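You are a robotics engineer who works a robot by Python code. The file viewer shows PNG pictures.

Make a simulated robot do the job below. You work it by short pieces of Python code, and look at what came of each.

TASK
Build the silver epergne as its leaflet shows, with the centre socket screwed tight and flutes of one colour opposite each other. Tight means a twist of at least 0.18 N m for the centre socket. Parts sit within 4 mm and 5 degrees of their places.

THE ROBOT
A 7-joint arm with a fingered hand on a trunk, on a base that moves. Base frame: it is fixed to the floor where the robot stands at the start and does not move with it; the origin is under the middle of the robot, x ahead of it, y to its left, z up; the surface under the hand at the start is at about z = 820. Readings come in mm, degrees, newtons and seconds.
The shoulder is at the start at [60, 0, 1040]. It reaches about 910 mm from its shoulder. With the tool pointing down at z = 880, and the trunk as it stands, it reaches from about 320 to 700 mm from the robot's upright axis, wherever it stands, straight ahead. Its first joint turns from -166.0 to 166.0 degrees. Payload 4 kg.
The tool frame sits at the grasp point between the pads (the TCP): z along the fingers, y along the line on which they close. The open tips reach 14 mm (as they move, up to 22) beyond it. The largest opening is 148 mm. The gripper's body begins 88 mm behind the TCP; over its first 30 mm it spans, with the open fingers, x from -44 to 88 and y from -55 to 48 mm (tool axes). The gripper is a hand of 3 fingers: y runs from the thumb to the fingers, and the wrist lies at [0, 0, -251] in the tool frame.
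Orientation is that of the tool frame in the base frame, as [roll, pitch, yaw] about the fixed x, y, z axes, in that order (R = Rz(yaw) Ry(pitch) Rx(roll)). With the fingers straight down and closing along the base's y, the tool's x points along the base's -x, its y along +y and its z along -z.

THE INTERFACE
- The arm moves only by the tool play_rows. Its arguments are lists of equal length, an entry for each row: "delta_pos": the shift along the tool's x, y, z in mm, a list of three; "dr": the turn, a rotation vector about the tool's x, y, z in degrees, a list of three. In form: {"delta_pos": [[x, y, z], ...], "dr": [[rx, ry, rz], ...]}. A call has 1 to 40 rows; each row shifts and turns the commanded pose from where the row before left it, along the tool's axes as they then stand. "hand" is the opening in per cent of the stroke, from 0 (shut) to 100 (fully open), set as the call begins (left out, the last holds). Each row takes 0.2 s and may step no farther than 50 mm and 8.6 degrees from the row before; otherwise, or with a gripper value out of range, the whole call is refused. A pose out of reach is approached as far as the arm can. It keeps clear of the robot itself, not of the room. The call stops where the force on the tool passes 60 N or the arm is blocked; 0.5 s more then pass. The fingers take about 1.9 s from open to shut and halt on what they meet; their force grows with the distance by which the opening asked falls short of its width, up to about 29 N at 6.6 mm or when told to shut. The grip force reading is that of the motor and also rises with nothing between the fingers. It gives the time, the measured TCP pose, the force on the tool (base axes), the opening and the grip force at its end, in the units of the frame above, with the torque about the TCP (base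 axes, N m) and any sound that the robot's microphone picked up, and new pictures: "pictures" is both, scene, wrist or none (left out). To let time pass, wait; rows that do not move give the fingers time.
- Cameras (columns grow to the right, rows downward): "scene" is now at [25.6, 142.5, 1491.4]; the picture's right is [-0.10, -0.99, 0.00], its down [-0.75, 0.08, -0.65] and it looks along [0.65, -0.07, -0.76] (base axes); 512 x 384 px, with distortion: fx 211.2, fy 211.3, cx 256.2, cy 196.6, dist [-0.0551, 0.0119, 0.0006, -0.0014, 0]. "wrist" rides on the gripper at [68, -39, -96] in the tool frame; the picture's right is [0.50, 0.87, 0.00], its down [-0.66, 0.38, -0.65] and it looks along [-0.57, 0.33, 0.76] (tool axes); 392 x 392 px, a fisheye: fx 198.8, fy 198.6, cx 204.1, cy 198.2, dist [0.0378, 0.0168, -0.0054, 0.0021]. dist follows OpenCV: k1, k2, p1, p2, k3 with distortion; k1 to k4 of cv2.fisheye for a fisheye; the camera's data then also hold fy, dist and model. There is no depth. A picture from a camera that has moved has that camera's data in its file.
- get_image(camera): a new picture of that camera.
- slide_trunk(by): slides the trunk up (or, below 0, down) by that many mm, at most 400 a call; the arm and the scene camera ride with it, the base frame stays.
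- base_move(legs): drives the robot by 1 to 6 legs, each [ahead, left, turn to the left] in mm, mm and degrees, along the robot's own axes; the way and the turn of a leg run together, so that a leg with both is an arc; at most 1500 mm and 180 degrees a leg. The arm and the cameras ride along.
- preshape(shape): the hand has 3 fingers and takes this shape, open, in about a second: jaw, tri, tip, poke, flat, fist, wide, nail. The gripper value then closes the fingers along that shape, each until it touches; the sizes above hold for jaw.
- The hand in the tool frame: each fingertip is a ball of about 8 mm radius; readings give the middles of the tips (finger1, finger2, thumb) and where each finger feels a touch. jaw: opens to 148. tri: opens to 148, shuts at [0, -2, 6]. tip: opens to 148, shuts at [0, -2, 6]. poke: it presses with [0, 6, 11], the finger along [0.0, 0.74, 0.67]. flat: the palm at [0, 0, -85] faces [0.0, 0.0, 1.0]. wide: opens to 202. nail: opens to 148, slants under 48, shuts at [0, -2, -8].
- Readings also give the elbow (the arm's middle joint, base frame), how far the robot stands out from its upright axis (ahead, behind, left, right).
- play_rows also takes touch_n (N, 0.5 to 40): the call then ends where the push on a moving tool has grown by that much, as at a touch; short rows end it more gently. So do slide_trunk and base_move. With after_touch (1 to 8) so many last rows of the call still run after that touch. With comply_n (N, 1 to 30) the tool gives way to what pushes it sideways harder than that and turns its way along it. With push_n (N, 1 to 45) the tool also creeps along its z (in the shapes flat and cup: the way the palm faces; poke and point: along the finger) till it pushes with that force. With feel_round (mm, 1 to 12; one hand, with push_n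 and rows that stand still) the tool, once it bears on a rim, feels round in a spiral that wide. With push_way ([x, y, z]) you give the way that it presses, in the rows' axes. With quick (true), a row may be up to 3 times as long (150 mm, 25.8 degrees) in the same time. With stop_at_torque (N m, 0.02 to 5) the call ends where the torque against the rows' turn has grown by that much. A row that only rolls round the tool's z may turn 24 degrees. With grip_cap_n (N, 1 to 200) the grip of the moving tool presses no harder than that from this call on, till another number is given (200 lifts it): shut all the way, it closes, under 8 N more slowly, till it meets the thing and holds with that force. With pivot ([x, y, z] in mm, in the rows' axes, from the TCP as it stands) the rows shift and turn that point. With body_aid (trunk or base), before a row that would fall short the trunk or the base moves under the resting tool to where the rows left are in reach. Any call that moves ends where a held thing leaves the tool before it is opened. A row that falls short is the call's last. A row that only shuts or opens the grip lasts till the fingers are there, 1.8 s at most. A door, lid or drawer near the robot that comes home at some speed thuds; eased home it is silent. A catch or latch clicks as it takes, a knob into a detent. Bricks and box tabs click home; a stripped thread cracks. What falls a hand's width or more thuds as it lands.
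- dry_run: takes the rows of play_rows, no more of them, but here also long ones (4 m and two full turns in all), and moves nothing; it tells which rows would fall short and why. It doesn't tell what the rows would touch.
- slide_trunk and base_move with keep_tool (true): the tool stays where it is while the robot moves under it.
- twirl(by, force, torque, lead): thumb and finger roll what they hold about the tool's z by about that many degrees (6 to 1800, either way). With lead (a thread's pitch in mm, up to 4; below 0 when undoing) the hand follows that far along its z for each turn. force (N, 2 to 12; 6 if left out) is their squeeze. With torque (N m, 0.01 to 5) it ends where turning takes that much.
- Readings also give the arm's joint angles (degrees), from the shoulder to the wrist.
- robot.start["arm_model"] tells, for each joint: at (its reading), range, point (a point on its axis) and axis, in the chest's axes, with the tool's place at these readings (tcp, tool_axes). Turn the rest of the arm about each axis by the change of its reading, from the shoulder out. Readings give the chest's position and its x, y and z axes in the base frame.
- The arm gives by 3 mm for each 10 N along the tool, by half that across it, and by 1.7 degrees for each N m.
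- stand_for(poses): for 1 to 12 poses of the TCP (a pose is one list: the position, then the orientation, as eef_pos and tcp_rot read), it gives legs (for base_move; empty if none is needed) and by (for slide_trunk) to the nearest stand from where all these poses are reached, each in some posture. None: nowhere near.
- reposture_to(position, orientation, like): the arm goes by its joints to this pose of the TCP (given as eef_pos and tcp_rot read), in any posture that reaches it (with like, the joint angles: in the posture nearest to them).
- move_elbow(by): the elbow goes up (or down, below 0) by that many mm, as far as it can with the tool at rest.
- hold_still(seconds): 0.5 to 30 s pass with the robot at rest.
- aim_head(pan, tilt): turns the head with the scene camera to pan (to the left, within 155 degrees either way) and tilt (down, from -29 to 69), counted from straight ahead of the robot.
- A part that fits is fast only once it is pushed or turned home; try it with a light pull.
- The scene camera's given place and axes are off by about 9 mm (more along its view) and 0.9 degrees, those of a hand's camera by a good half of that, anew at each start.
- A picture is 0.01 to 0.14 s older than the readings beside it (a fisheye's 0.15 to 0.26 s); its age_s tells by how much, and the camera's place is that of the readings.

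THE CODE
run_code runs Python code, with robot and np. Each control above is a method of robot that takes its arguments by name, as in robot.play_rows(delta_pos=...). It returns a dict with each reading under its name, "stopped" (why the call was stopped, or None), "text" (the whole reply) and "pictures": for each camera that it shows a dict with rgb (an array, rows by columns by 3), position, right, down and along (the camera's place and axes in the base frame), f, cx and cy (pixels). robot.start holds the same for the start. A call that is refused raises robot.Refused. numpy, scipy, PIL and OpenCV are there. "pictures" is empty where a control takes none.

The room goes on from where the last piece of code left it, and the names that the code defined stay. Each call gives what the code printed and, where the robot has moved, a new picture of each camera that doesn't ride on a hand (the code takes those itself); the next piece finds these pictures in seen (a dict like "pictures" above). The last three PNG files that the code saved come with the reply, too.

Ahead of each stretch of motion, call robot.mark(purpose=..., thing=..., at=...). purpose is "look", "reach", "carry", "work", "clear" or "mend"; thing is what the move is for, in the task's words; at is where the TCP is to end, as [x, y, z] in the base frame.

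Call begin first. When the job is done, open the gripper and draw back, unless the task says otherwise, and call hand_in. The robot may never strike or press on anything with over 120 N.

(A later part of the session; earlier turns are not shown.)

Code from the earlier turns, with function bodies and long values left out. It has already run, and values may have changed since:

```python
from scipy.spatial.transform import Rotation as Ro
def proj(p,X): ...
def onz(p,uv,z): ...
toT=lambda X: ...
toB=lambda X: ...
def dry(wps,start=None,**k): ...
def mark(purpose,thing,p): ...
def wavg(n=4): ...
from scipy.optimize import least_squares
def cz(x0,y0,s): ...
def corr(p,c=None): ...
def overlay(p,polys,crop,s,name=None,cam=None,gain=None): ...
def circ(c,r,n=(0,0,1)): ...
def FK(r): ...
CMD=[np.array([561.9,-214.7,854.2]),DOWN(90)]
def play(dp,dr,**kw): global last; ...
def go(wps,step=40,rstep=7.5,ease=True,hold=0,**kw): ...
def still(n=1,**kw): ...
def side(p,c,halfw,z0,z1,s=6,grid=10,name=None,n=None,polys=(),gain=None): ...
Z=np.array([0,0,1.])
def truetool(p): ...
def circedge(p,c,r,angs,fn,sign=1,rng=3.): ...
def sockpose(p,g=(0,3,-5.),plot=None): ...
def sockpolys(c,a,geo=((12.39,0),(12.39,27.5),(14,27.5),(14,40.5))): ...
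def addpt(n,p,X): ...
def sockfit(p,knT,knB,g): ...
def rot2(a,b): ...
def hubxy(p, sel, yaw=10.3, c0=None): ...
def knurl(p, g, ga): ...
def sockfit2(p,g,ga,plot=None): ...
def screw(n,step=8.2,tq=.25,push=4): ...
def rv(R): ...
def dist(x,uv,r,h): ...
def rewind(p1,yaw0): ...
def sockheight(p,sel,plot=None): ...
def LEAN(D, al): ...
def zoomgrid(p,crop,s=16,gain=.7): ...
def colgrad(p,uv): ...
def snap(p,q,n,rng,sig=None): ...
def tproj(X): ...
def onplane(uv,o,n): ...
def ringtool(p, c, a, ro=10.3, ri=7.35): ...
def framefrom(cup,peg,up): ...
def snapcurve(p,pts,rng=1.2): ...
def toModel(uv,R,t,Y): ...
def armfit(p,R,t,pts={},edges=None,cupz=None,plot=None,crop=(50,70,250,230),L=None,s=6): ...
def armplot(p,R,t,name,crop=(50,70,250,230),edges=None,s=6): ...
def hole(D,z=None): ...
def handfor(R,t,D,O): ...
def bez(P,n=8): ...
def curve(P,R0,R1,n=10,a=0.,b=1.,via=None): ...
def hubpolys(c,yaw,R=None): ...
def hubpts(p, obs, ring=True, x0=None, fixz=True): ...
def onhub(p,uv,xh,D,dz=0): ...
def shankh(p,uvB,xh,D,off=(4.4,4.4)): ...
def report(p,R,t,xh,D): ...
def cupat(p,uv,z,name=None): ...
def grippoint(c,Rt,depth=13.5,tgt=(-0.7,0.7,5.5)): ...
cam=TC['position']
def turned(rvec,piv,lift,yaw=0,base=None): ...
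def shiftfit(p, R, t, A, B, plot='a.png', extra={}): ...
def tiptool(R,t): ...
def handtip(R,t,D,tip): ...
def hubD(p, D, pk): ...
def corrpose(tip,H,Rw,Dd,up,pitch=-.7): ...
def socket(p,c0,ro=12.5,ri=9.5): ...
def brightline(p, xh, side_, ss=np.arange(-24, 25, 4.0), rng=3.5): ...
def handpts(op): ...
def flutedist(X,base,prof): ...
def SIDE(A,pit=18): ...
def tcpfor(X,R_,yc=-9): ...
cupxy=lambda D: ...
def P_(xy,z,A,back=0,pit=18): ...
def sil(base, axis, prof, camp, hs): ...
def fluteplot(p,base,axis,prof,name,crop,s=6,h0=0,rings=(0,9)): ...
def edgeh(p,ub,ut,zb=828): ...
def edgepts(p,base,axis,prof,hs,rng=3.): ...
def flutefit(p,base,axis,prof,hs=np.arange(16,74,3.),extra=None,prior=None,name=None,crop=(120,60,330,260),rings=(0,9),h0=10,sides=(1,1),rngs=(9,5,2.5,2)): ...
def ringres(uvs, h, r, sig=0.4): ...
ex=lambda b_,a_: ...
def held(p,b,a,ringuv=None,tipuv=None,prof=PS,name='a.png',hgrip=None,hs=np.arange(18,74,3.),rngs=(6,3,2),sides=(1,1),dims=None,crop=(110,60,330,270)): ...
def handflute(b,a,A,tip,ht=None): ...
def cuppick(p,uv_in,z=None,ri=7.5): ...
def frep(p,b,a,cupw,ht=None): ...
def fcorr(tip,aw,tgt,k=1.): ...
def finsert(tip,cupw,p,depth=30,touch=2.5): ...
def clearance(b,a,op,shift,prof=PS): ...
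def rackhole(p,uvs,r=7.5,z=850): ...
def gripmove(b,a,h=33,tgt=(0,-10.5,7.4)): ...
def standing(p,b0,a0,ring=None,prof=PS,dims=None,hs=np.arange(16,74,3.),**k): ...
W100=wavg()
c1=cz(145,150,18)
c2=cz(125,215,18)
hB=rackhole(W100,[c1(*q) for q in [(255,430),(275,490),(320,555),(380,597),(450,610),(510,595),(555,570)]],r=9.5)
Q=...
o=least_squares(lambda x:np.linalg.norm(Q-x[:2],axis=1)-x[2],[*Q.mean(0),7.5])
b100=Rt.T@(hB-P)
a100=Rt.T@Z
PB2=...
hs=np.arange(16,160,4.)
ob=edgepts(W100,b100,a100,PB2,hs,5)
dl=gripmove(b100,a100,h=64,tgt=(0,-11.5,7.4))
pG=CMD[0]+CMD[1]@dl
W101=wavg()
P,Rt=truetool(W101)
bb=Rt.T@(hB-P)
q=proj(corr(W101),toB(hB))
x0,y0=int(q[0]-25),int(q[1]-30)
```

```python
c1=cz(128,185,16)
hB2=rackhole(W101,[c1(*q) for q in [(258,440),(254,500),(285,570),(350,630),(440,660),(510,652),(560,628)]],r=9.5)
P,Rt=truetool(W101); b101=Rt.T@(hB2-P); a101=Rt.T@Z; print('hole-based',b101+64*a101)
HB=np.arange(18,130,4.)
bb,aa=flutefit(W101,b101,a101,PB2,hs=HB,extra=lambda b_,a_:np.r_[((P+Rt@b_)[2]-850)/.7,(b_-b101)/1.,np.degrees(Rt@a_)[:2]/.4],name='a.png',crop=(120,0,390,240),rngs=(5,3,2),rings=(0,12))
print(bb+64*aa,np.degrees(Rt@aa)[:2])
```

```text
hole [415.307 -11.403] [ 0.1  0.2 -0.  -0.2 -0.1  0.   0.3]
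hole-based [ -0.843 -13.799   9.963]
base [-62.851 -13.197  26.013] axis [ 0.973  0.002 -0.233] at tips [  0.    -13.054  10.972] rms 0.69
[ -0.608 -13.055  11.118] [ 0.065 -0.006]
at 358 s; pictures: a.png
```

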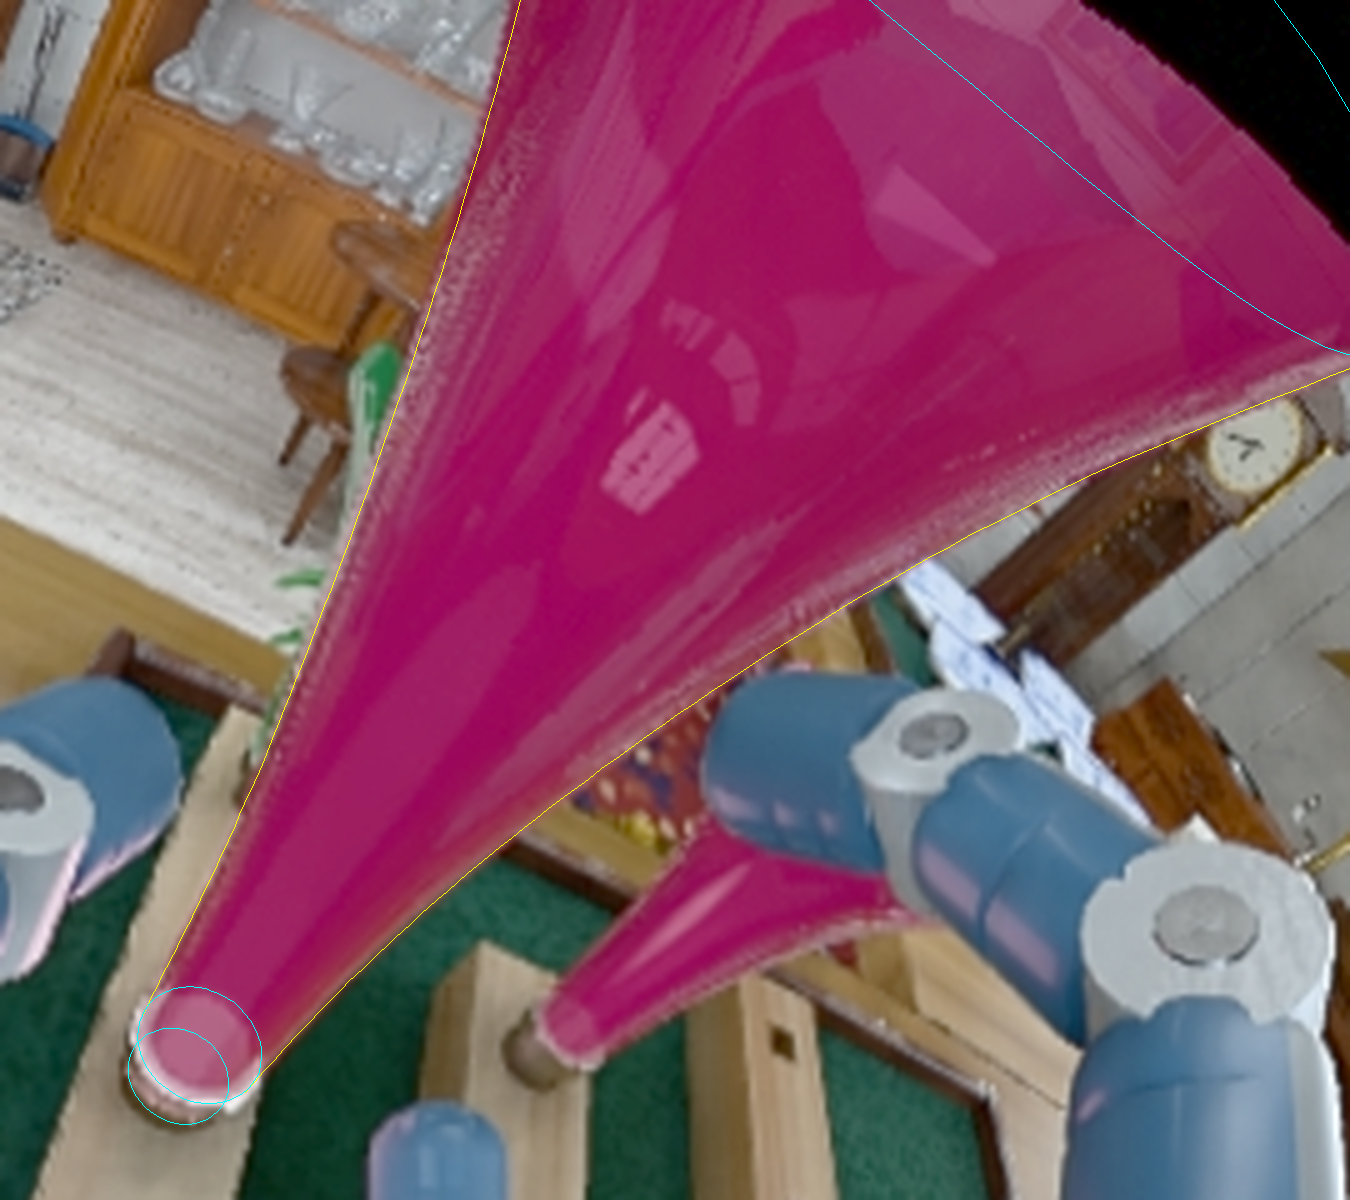

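```python
mark('reach','big red flute',CMD[0]+CMD[1]@[0,-1.5,2.7])
play([[0,-1.2,2.2],[0,-.3,.5]]+[[0,0,0]]*10,[[0,0,0]]*12,hand=0,grip_cap_n=11,pictures='none')
W102=wavg()
P,Rt=truetool(W102); b102=Rt.T@(hB2-P); a102=Rt.T@Z; print('hole-based',b102+64*a102)
overlay(W102,[(circ(hB2,9.5),'cyan')],(60,0,390,330),3,'a.png',gain=.7)
```

```text
t 360.8 stopped: None | pT [424.795 -15.844 917.3  ] z [0.002, 0.973, -0.232] yaw -0.1 | F_T [-0.126 -0.064  0.4  ] M [-0.03, 0.04, -0.02] gap 30.5 grip 0.1
    {'mean force': [-0.09, -0.16, 0.11], 'shape': 'jaw', 'fingertips': [[11.8, 8.2, 7.0], [-13.8, 8.6, 5.9], [-0.3, -32.6, 5.8]], 'touch': [[13.4, 2.2, 6.8], None, [-0.3, -26.7, 7.5]], 'joint angles': [30.4, 89.3, 62.2, 88.0, -0.9, -55.0, 24.5], "joints allow a turn about the tool's z of": [180.0, -360.0]}
    cmd [424.459 -14.955 919.358] meas-cmd [ 0.182 -1.404 -2.163] [-0.42, -0.14, -0.09]
hole-based [ 0.404 -9.495  5.231]
at 361 s; pictures: scene, a.png
```

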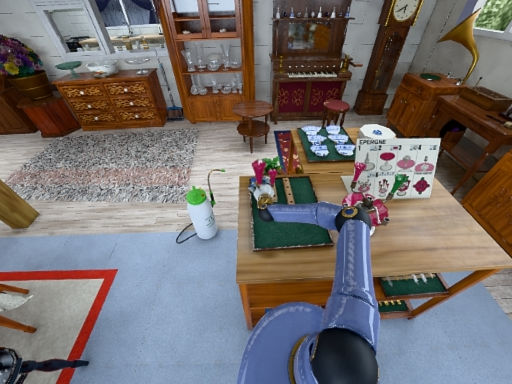

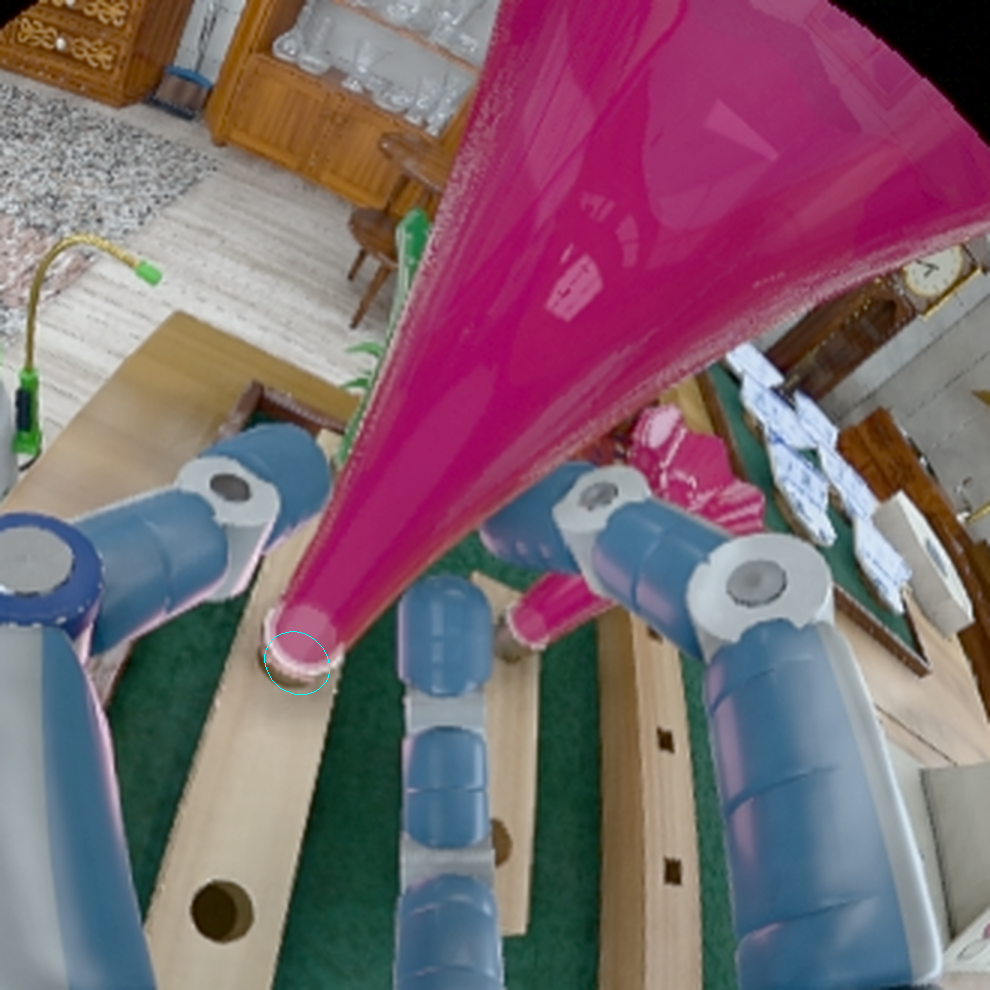

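```python
still(3,pictures='none')
W102=wavg()
bb,aa=flutefit(W102,b101+[0,1.5,-2.7],a101,PB2,hs=HB,extra=lambda b_,a_:np.r_[(b_[0]-b101[0])/.7,np.degrees(Rt@a_)[:2]/.6],name='a.png',crop=(120,0,390,240),rngs=(5,3,2),rings=(0,12))
print(bb+64*aa,np.degrees(Rt@aa)[:2])
```

```text
t 361.9 stopped: None | pT [424.859 -15.97  917.2  ] z [0.002, 0.973, -0.232] yaw -0.1 | F_T [ 0.414 -0.345  0.2  ] M [0.03, -0.01, -0.01] gap 27.9 grip 11.2
    {'mean force': [0.32, -0.11, 0.48], 'shape': 'jaw', 'fingertips': [[4.3, 6.6, 5.2], [-7.8, 6.2, 2.8], [0.2, -32.1, 6.1]], 'touch': [[2.9, 2.0, 5.8], [-4.0, 1.6, 5.4], [-0.3, -27.6, 5.9]], 'joint angles': [30.4, 89.3, 62.2, 88.0, -0.9, -55.0, 24.5], "joints allow a turn about the tool's z of": [180.0, -360.0]}
    cmd [424.459 -14.955 919.358] meas-cmd [ 0.204 -1.463 -2.213] [-0.42, -0.14, -0.09]
base [-63.105 -11.741  22.89 ] axis [ 0.972 -0.001 -0.235] at tips [  0.    -11.781   7.664] rms 0.6
[ -0.89  -11.78    7.879] [ 0.031 -0.076]
at 362 s; pictures: scene, a.png
```

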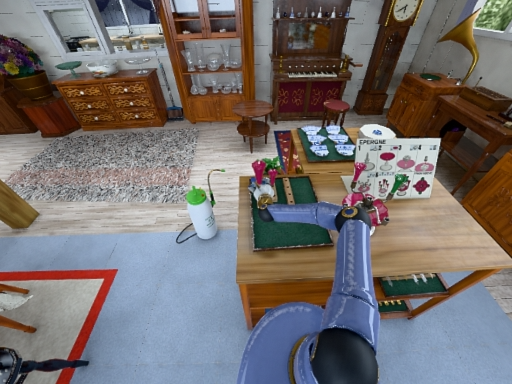

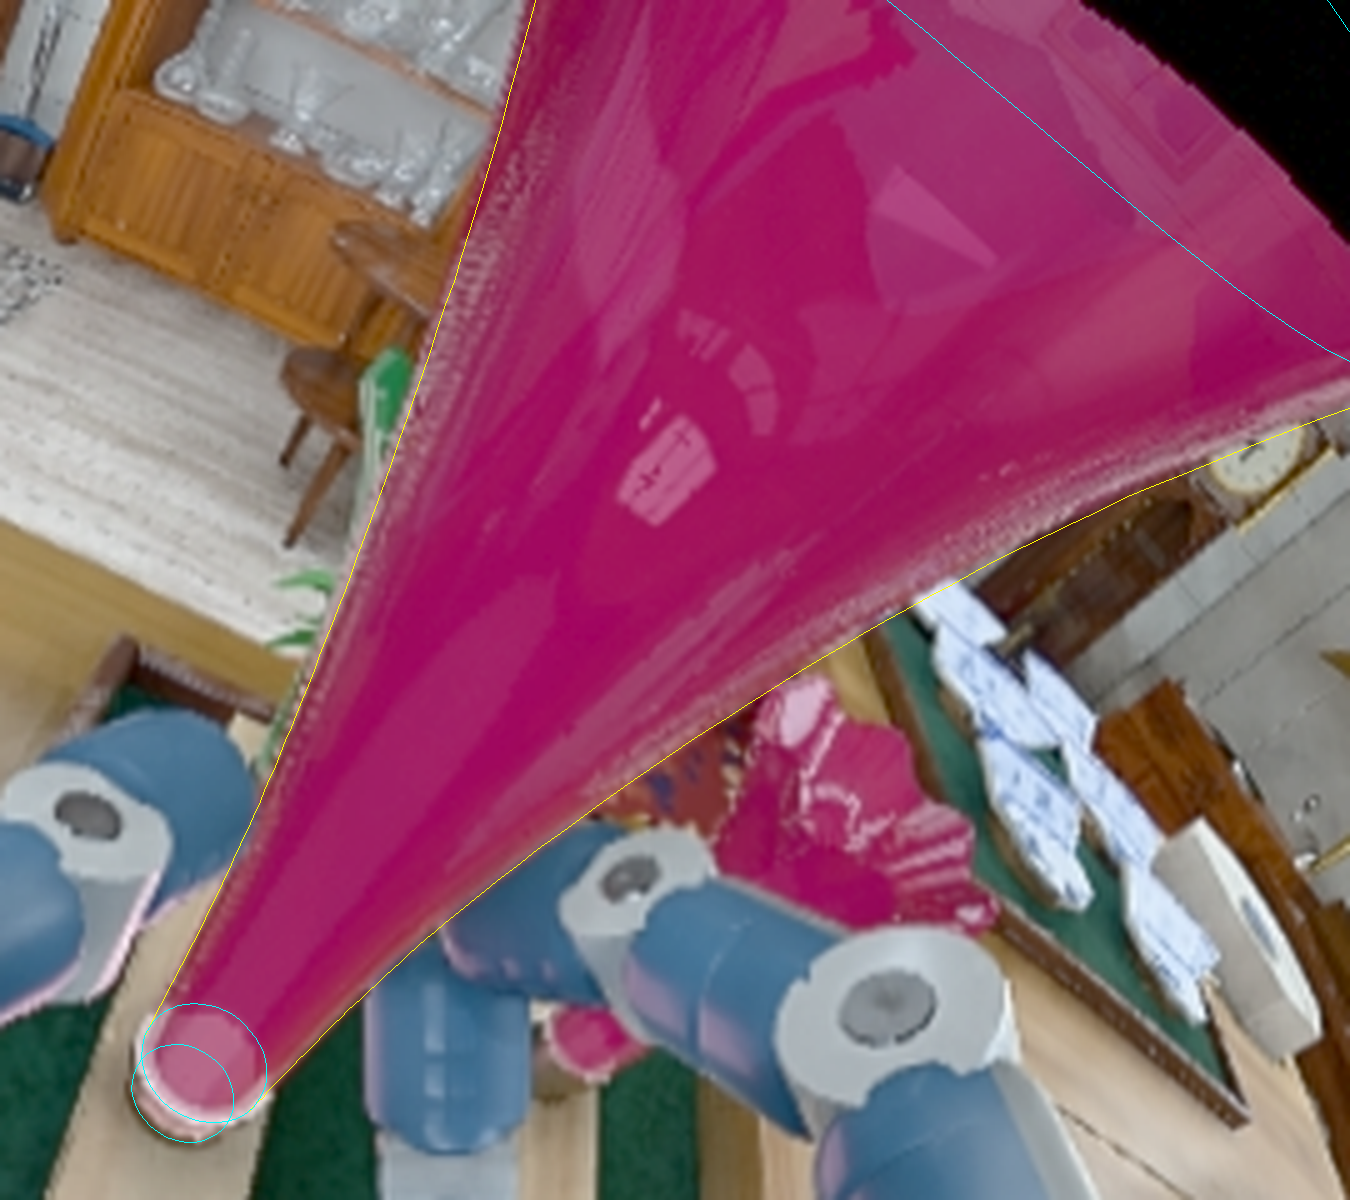

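```python
b102,a102=bb,aa
pL=CMD[0]+[0,0,40]
mark('carry','big red flute',pL)
go([(pL,CMD[1])],step=4.8,touch_n=4.5,pictures='none')
W103=wavg()
overlay(W103,[],(60,0,390,330),3,'a.png',gain=.7)
overlay(W103,[],(125,190,185,250),16,'b.png',gain=.7)
```

```text
t 364.1 stopped: None | pT [424.593 -14.201 957.6  ] z [0.002, 0.972, -0.233] yaw -0.1 | F_T [-1.422 -0.169 -1.4  ] M [0.01, -0.0, -0.02] gap 27.8 grip 10.8
    {'shape': 'jaw', 'fingertips': [[4.1, 5.9, 5.2], [-7.9, 4.2, 3.8], [-0.3, -32.7, 5.3]], 'touch': [[4.1, 1.1, 5.4], [-6.3, 0.7, 4.8], [-0.4, -27.3, 6.6]], 'joint angles': [31.6, 85.3, 64.6, 90.7, 3.8, -54.9, 21.5], "joints allow a turn about the tool's z of": [190.0, -360.0]}
    cmd [424.459 -14.955 959.358] meas-cmd [ 0.64  -0.409 -1.745] [-0.48, -0.2, -0.08]
at 364 s; pictures: scene, a.png, b.png
```

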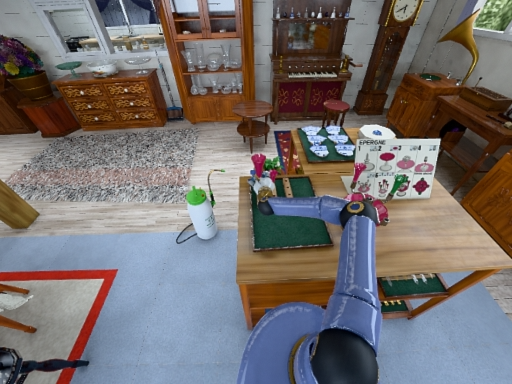

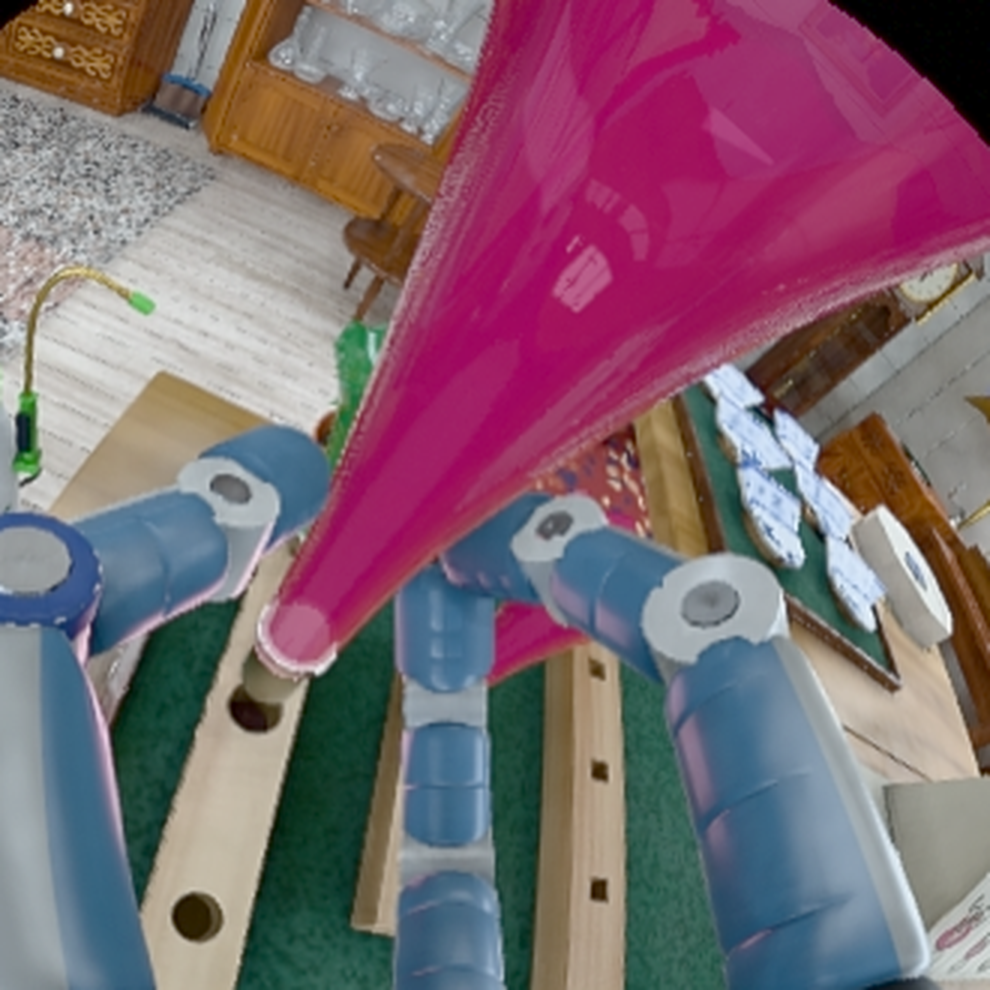

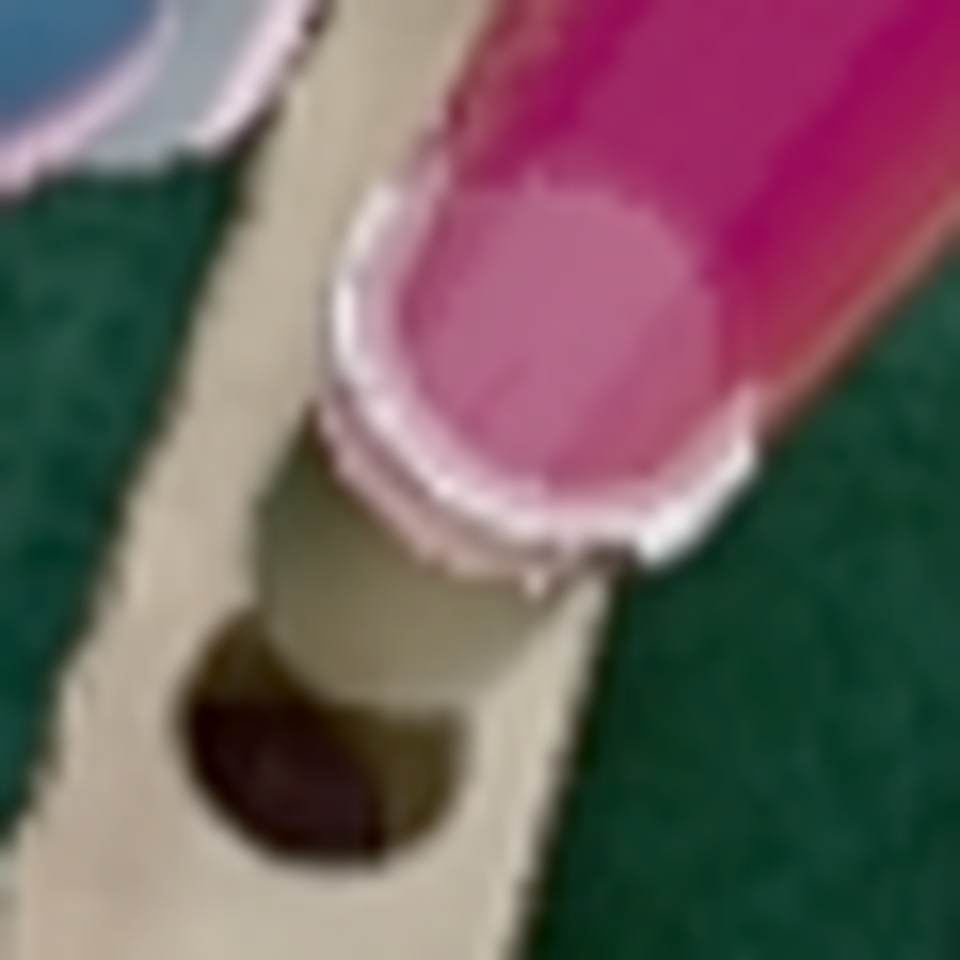

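```python
c1=cz(128,185,16)
ring101=np.array([c1(*q) for q in [(335,225),(295,290),(283,360),(300,440),(370,525),(460,575),(540,590),(610,605),(670,555),(710,495)]])
o=least_squares(lambda x:ringres(ring101,x[0],x[1],1.)(b101+[0,x[2],x[3]],a101),[12,12,0,0],bounds=([0,5,-1e-3,-1e-3],[30,20,1e-3,1e-3])); print(o.x,np.round(o.fun,2))
c2=cz(125,190,16)
ring=np.array([c2(*q) for q in [(385,185),(345,245),(330,320),(345,400),(400,470),(480,525),(570,545),(660,562),(720,510),(755,455)]])
tipuv=np.array([c2(*q) for q in [(255,560),(262,610),(295,670),(350,705),(410,717),(470,695),(520,650)]])
HGB,RGB=o.x[:2]
b103,a103=held(W103,b102,a102,ring,None,prof=PB2,hgrip=64.9,hs=HB,dims=(-20,8.8,HGB,RGB),crop=(110,0,390,260))
o=least_squares(lambda x:ringres(tipuv,x[0],x[1],1.)(b103,a103),[-20,8.8]); print('tip',o.x,np.round(o.fun,2))
P,Rt=truetool(W103); print('lean',np.degrees(Rt@a103)[:2])
```

```text
[14.041 11.691  0.001 -0.001] [-0.12 -0.18 -0.06  0.1  -0.16 -0.3  -0.26  0.99  0.14 -0.16]
base [-63.38  -13.22   23.201] axis [ 0.969  0.004 -0.248] at tips [  0.    -12.963   7.01 ] rms 0.89
h at tips 65.4
tip [-18.612   8.459] [-0.39 -0.26  0.13  0.15  0.25 -0.07  0.19]
lean [ 0.179 -0.879]
at 364 s; pictures: a.png
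```

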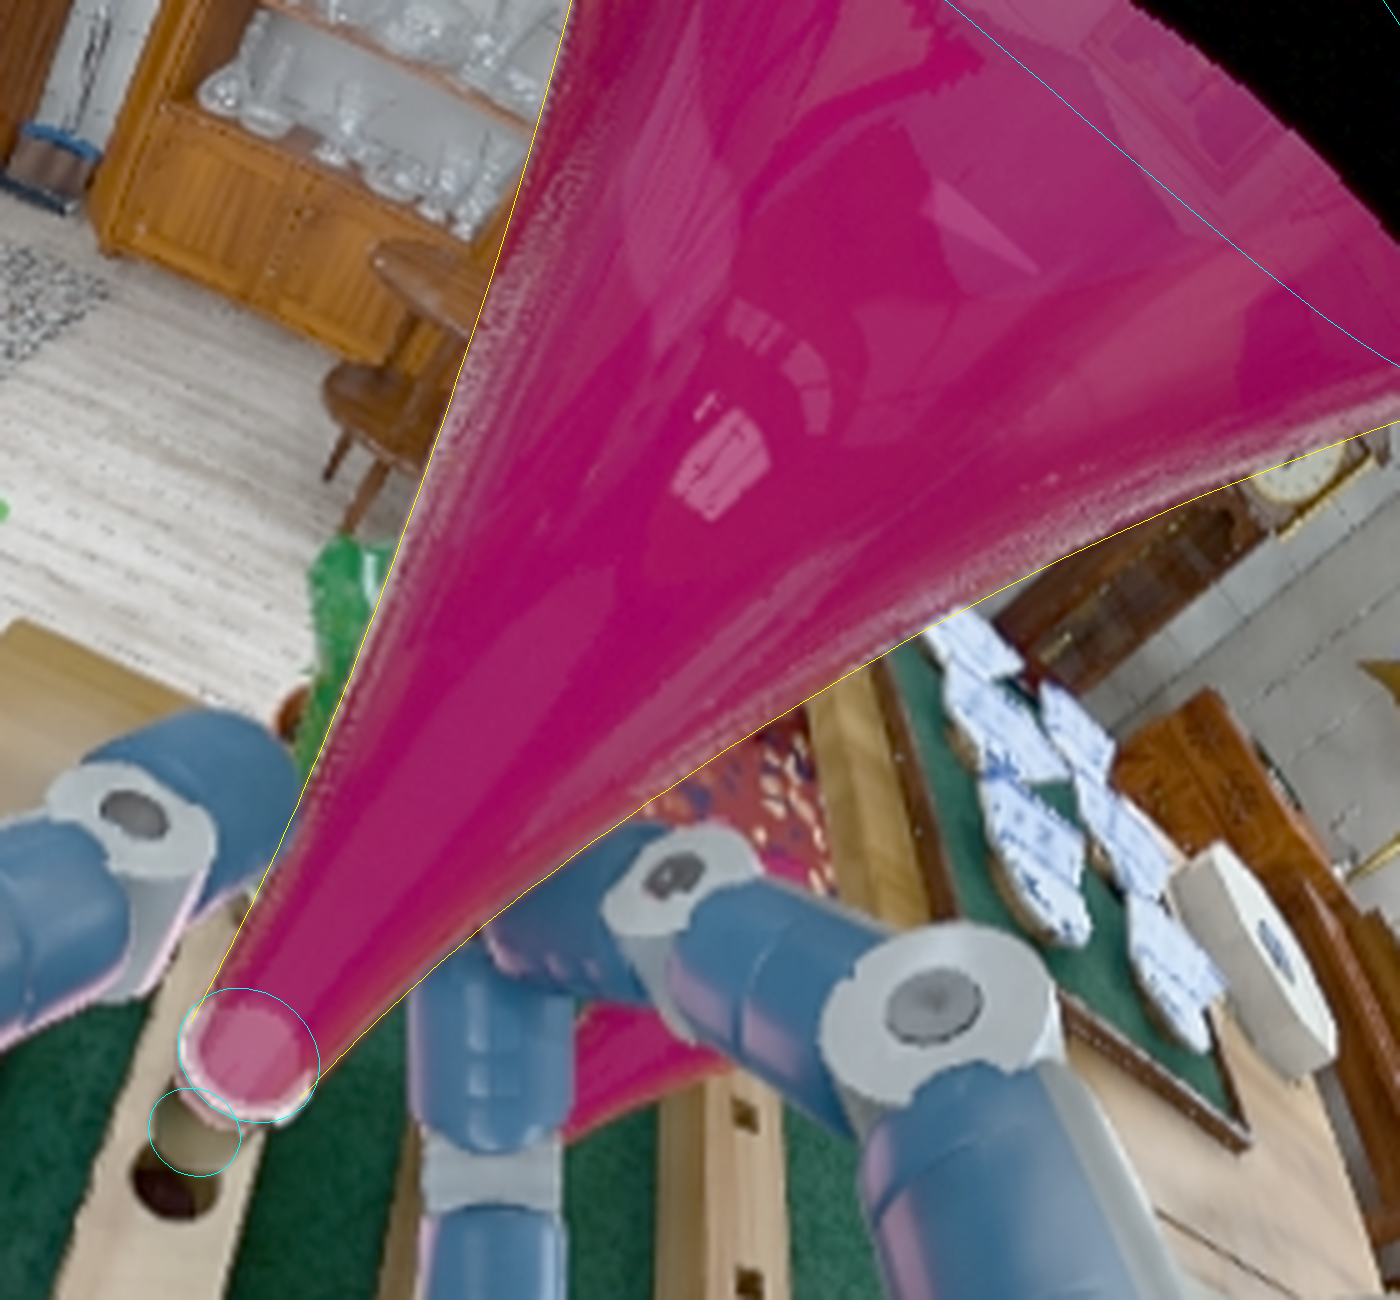

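```python
DB=(-19.5,8.7,HGB,RGB)
SK=np.array([845.4,-235.2,992.5])
pT_,RT_b=handflute(b103,a103,60,SK+[0,0,13],ht=DB[0]); print(pT_,RT_b)
s0=CMD[0].copy()
path=curve([s0,s0+[5,-70,90],[600,-275,1135],[800,-285,1135],pT_+[-3,-5,30],pT_],CMD[1],RT_b,n=22,a=.15,b=.85)
for q,R_ in path: print(np.round(q),np.round(q+R_@(b103+DB[0]*a103)))
d=dry(path,start=CMD,step=28)
```

```text
[ 853.222 -247.562 1092.202] [[ 0.121  0.866  0.485]
 [ 0.216 -0.5    0.838]
 [ 0.969  0.004 -0.248]]
[429. -33. 980.] [416. -24. 893.]
[439. -55. 999.] [426. -46. 913.]
[ 455.  -78. 1018.] [442. -69. 932.]
[ 475. -103. 1036.] [462. -94. 949.]
[ 499. -127. 1052.] [ 487. -117.  965.]
[ 526. -150. 1066.] [ 514. -141.  980.]
[ 555. -172. 1079.] [ 543. -162.  993.]
[ 585. -192. 1090.] [ 573. -182. 1004.]
[ 616. -209. 1099.] [ 605. -199. 1013.]
[ 647. -224. 1107.] [ 636. -213. 1020.]
[ 677. -236. 1113.] [ 667. -225. 1026.]
[ 706. -245. 1117.] [ 696. -234. 1030.]
[ 734. -252. 1120.] [ 724. -241. 1033.]
[ 759. -257. 1121.] [ 749. -245. 1034.]
[ 781. -259. 1121.] [ 772. -247. 1034.]
[ 801. -260. 1119.] [ 792. -248. 1033.]
[ 817. -259. 1117.] [ 808. -246. 1030.]
[ 830. -257. 1114.] [ 822. -244. 1027.]
[ 840. -254. 1109.] [ 832. -242. 1023.]
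[ 847. -252. 1104.] [ 839. -239. 1018.]
[ 851. -249. 1099.] [ 844. -237. 1012.]
[ 853. -248. 1092.] [ 845. -235. 1006.]
22 rows: every row is in reach
fingertips at the last pose, as now bent (base frame): [[895.0, 33.0, 1096.0], [893.0, 29.0, 1084.0], [856.0, 41.0, 1091.0]]
at 364 s; pictures: scene
```

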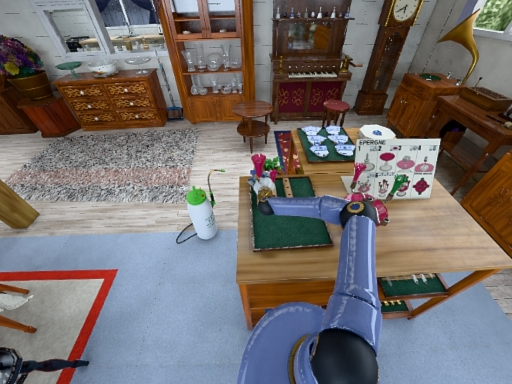

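```python
def rowsof(path):
    p,R=CMD[0].copy(),CMD[1].copy(); dp=[];dr=[]
    for q,Q in path:
        dp.append([float(x) for x in R.T@(q-p)]); dr.append([float(x) for x in Ro.from_matrix(R.T@Q).as_rotvec(degrees=True)]); p,R=q,Q
    return dp,dr
path2=[(s0+(path[0][0]-s0)*.4,CMD[1])]+path
dp,dr=rowsof(path2)
mark('carry','big red flute',pT_)
play(dp+[[0,0,0]],dr+[[0,0,0]],pictures='none')
W104=wavg()
overlay(W104,[(circ(SK,12.5),'cyan')],(0,0,392,392),3,'a.png',gain=.7)
overlay(W104,[],(120,190,185,255),16,'b.png',gain=.7)
```

```text
t 369.0 stopped: None | pT [ 852.394 -246.993 1091.6  ] z [0.489, 0.835, -0.252] yaw -30.2 | F_T [ 0.323 -0.946 -1.2  ] M [-0.03, -0.01, -0.02] gap 29.2 grip 10.6
    {'shape': 'jaw', 'fingertips': [[4.2, 5.2, 4.3], [-8.5, 5.1, 2.5], [-0.3, -32.7, 5.3]], 'touch': [[4.4, 1.4, 5.1], [-5.8, 0.9, 6.1], [0.4, -28.4, 6.0]], 'joint angles': [95.1, 62.3, 76.3, 124.2, 14.9, -49.9, 21.1], "joints allow a turn about the tool's z of": [210.0, -360.0]}
    cmd [ 853.222 -247.562 1092.202] meas-cmd [-1.133  0.719 -0.559] [-0.35, -0.06, -0.18]
at 369 s; pictures: scene, a.png, b.png
```

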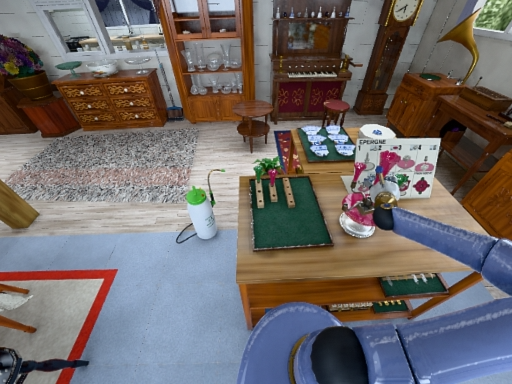

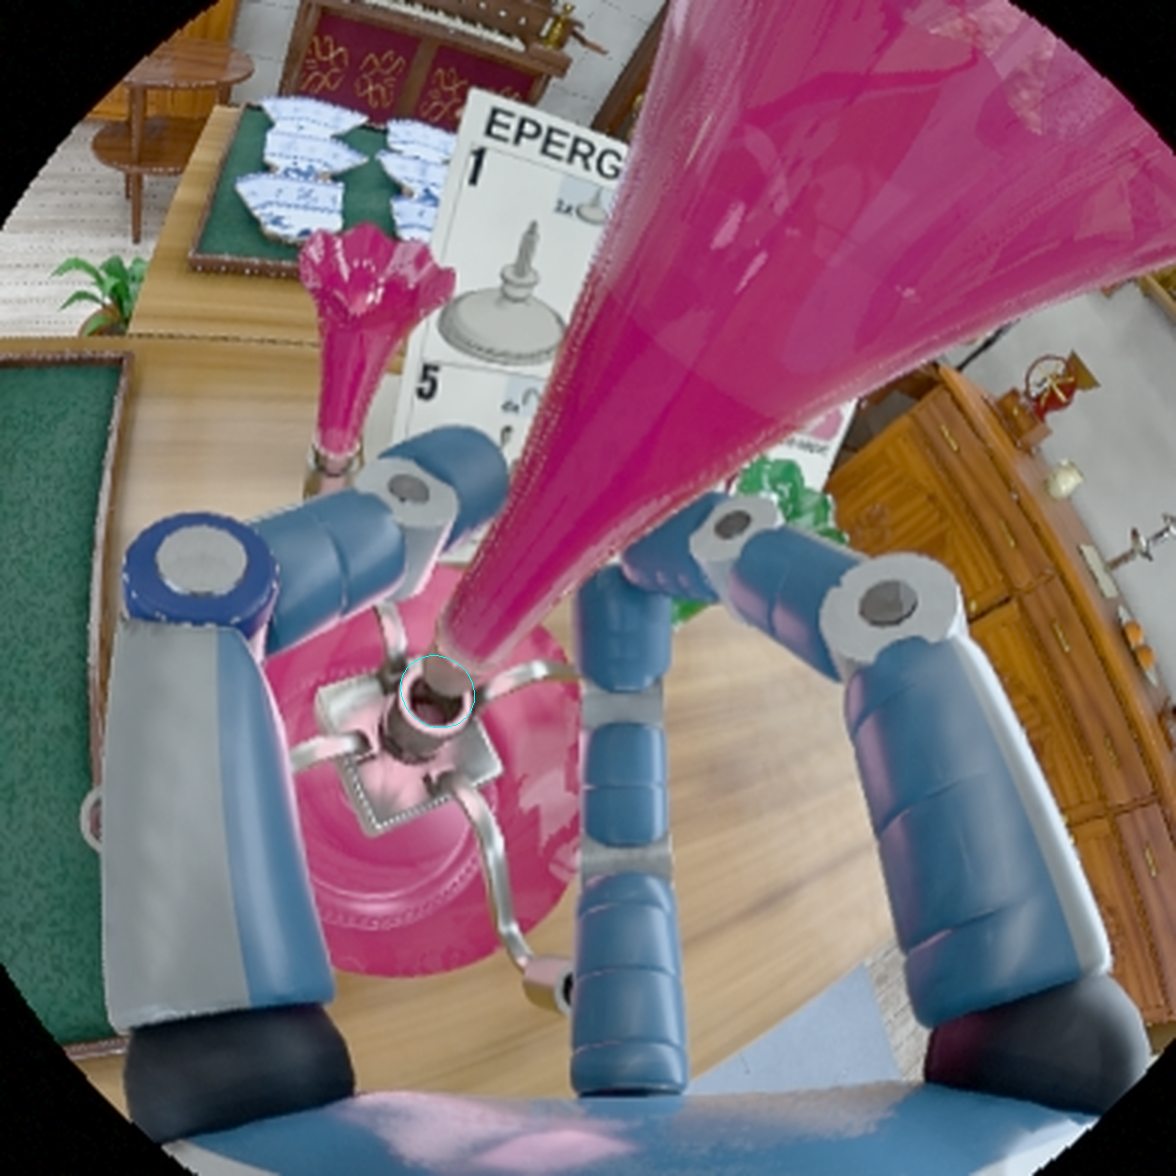

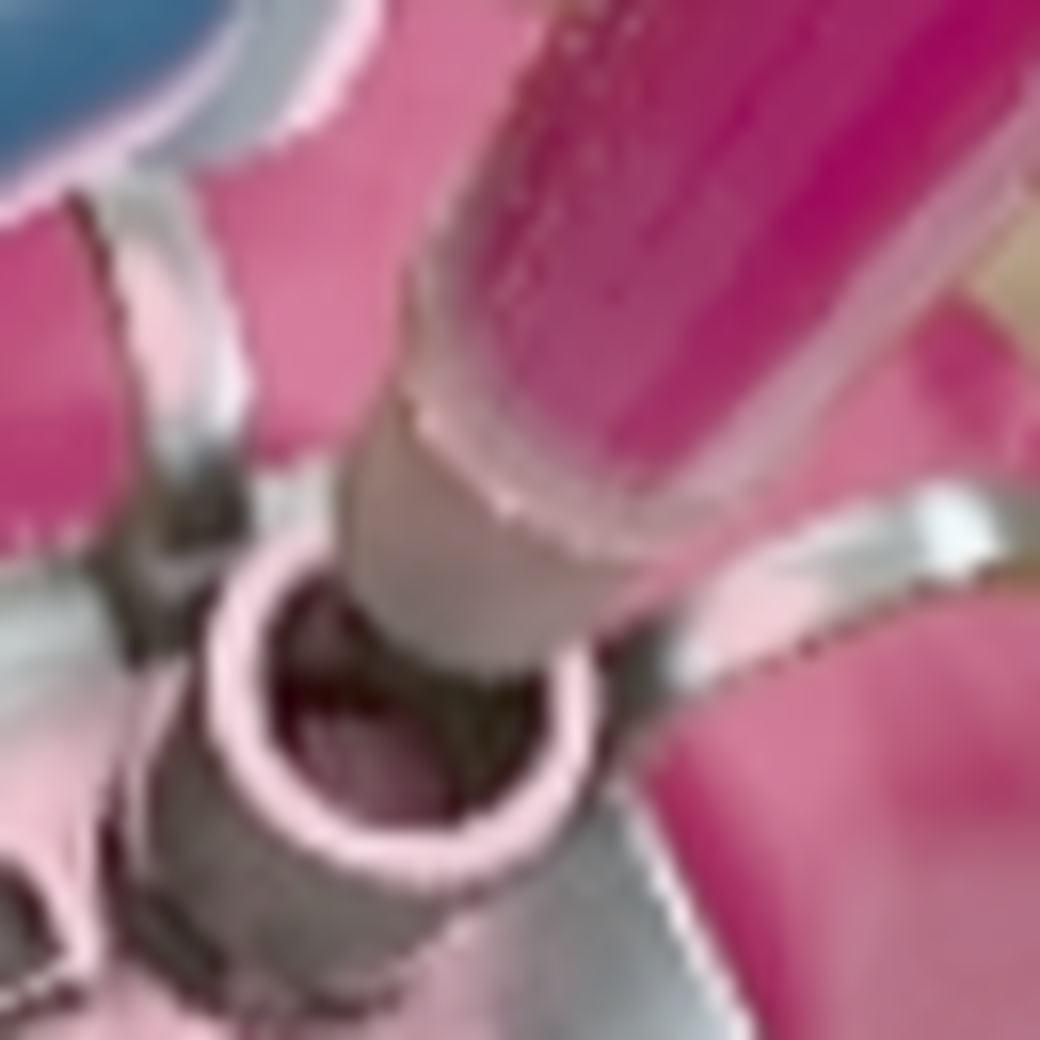

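```python
c2=cz(120,190,16)
tipuv=np.array([c2(*q) for q in [(336,510),(343,570),(372,622),(420,660),(480,677),(535,668),(572,640)]])
b104,a104=held(W104,b103,a103,None,tipuv,prof=PB2,hgrip=65.4,hs=HB,dims=DB,crop=(110,0,390,260))
sin=[c2(*q) for q in [(325,565),(280,605),(265,670),(280,745),(330,805),(400,830),(470,820),(530,775),(552,710)]]
sout=[c2(*q) for q in [(300,515),(235,570),(206,660),(222,755),(290,840),(390,883),(480,875),(560,810),(598,715)]]
s1=cuppick(W104,sin,z=992.5,ri=9.5); s2=cuppick(W104,sout,z=992.5,ri=12.5); print(s1,s2, cuppick(W104,sin,z=None,ri=9.5),cuppick(W104,sout,z=None,ri=12.5))
skw=(s1+s2)/2
tip,aw=frep(W104,b104,a104,skw,ht=DB[0])
```

```text
base [-62.911 -13.341  25.633] axis [ 0.961  0.003 -0.276] at tips [  0.    -13.169   7.543] rms 0.75
h at tips 65.5
[ 844.346 -237.319  992.487] [ 843.842 -237.419  992.494] [ 846.577 -235.333  984.973] [ 844.378 -236.933  990.61 ]
tip - cup [ 2.475  4.636 12.288] lean (u,v) [-0.959 -1.242] ray per mm down [0.331 0.298]
at 369 s; pictures: a.png
```

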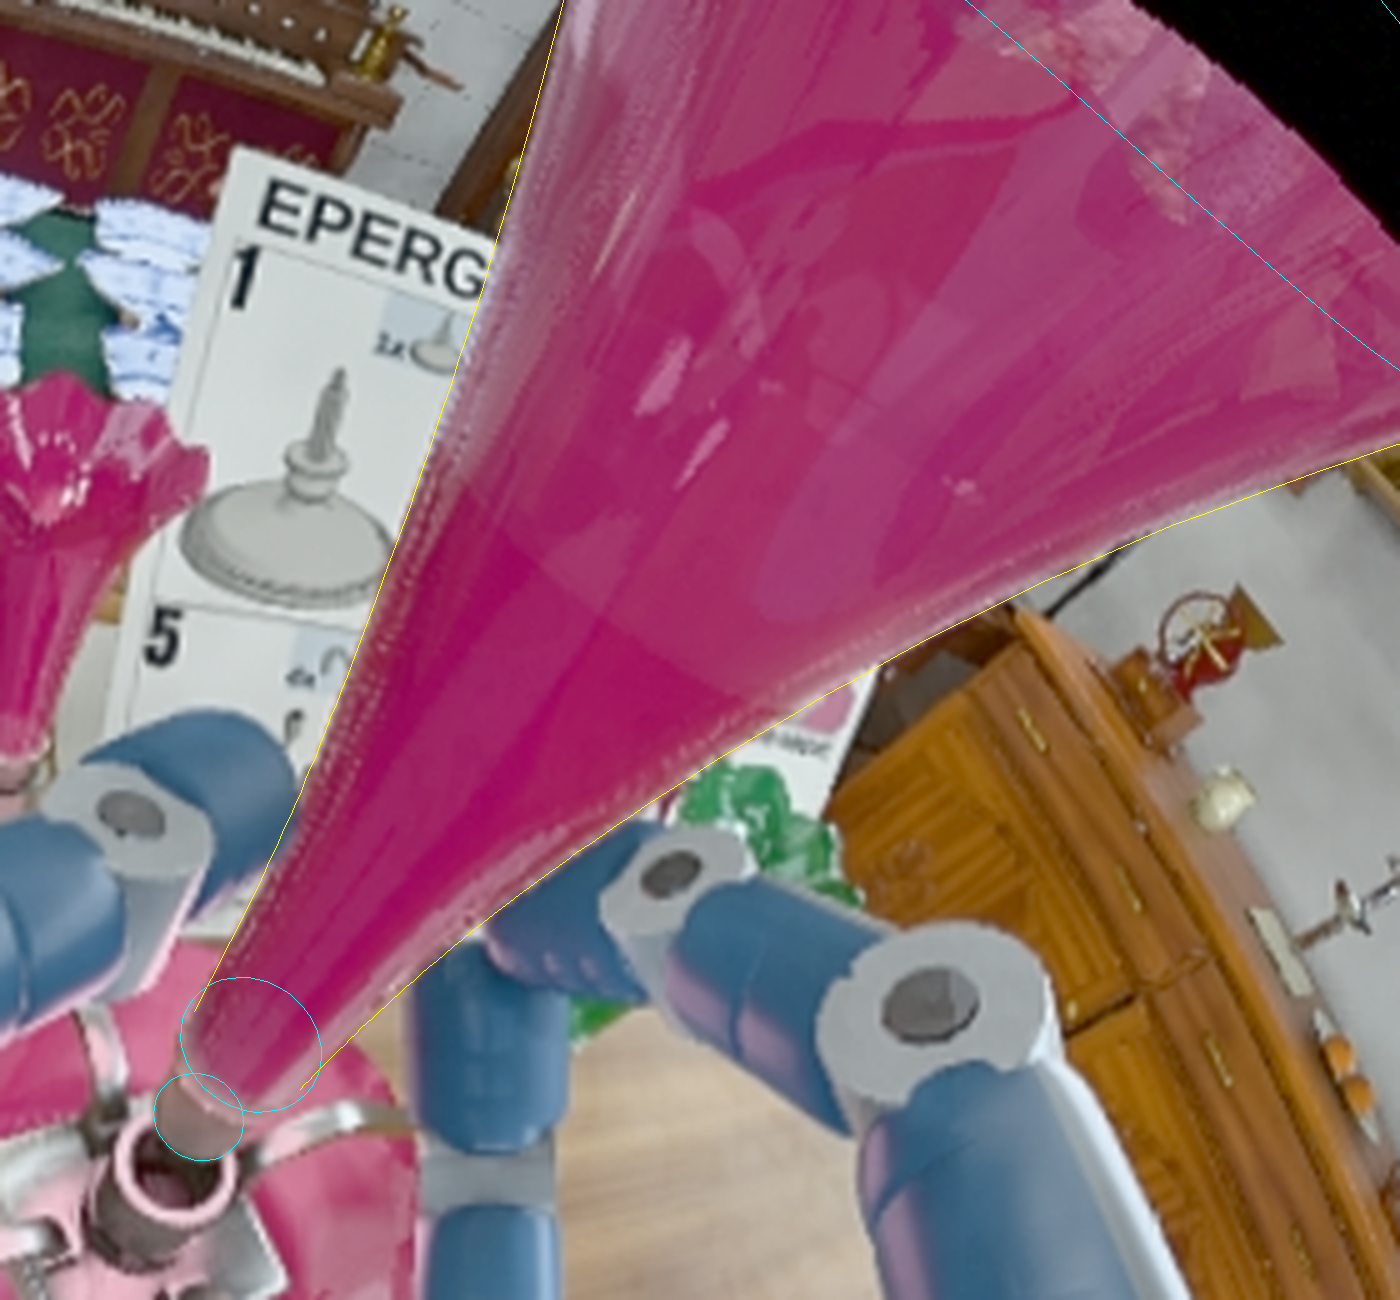

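```python
v=skw-toT(corr(W104)['position']); v=v/-v[2]
pc,Rc=fcorr(tip,aw,skw+[0,0,3.5]-np.r_[v[:2],0]*1.5)
mark('carry','big red flute',pc+[0,0,-29])
go([(pc,Rc)],step=4,hold=1,touch_n=2.5,pictures='none')
W105=wavg(6)
overlay(W105,[],(125,200,180,255),18,'b.png',gain=.7)
```

```text
t 370.2 stopped: None | pT [ 851.652 -249.275 1083.7  ] z [0.486, 0.829, -0.276] yaw -30.2 | F_T [-0.499 -0.889 -1.1  ] M [-0.02, -0.03, 0.01] gap 29.2 grip 10.5
    {'shape': 'jaw', 'fingertips': [[4.2, 5.2, 4.3], [-8.5, 5.1, 2.5], [-0.3, -32.7, 5.3]], 'touch': [[4.8, 0.9, 5.5], [-6.5, 1.8, 5.6], [-0.1, -27.6, 6.4]], 'joint angles': [95.1, 62.0, 75.7, 124.4, 15.9, -49.4, 21.0], "joints allow a turn about the tool's z of": [210.0, -360.0]}
    cmd [ 851.715 -250.748 1083.592] meas-cmd [-0.116  1.307  0.168] [-0.26, -0.27, -0.21]
at 370 s; pictures: scene, b.png
```

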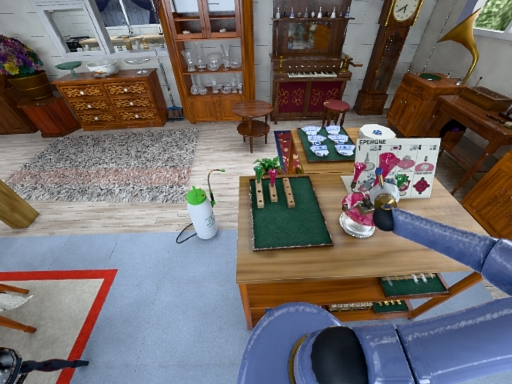

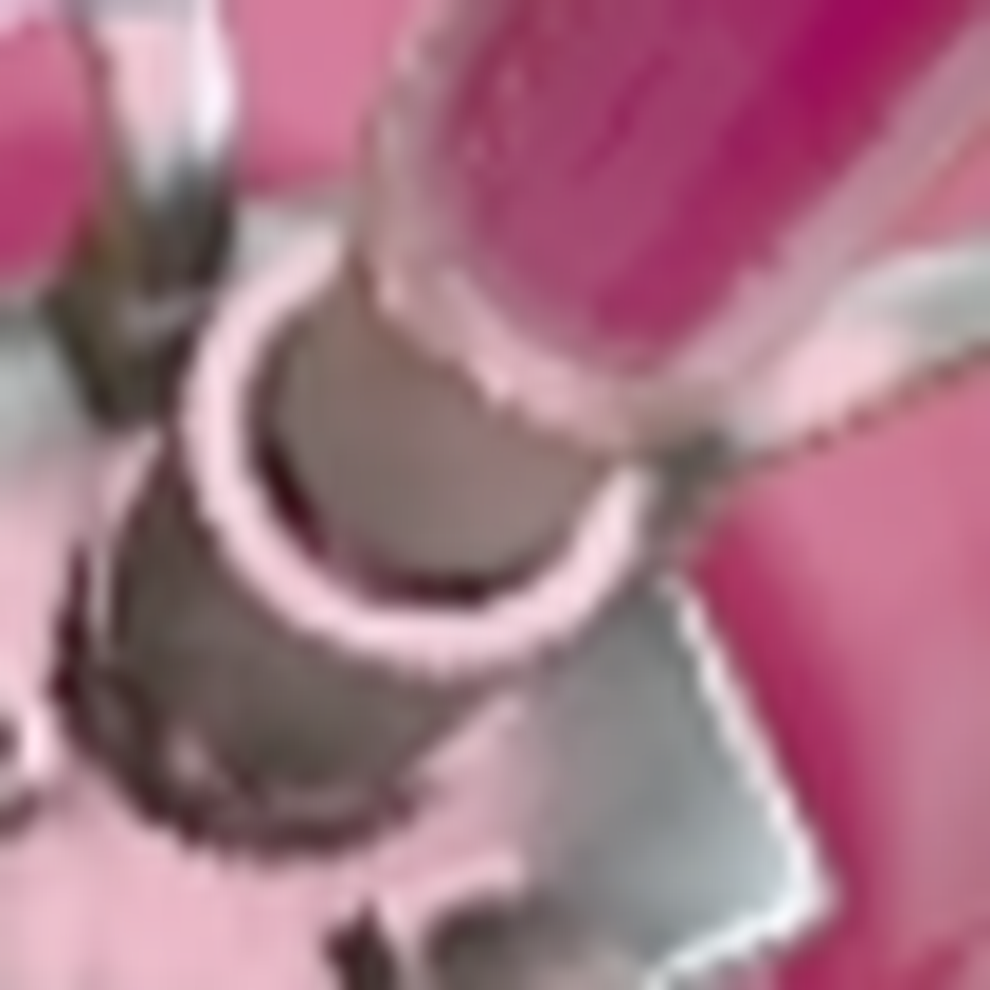

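```python
c2=cz(125,200,18)
tipuv=np.array([c2(*q) for q in [(272,370),(275,425),(305,490),(360,548),(440,575),(505,568),(555,535)]])
b105,a105=held(W105,b104,a104,None,tipuv,prof=PB2,hgrip=65.4,hs=HB,dims=DB,name=None)
sin=[c2(*q) for q in [(290,315),(252,370),(246,440),(272,520),(335,580),(420,605),(490,598),(555,555),(590,500)]]
sout=[c2(*q) for q in [(280,250),(205,325),(180,420),(205,525),(280,610),(380,660),(480,665),(580,620),(640,530)]]
s1=cuppick(W105,sin,z=992.5,ri=9.5); s2=cuppick(W105,sout,z=992.5,ri=12.5); print(s1,s2, cuppick(W105,sin,z=None,ri=9.5),cuppick(W105,sout,z=None,ri=12.5))
skw=(s1+s2)/2
tip,aw=frep(W105,b105,a105,skw,ht=DB[0])
```

```text
base [-62.835 -13.798  25.646] axis [ 0.96   0.008 -0.278] at tips [  0.    -13.302   7.44 ] rms 0.84
h at tips 65.4
[ 843.145 -237.95   992.5  ] [ 842.892 -238.181  992.508] [ 843.069 -238.02   992.757] [ 842.128 -238.912  995.229]
tip - cup [ 0.194 -0.063  3.511] lean (u,v) [ 0.075 -0.23 ] ray per mm down [0.34  0.318]
at 370 s; pictures: none, as the robot has not moved
```

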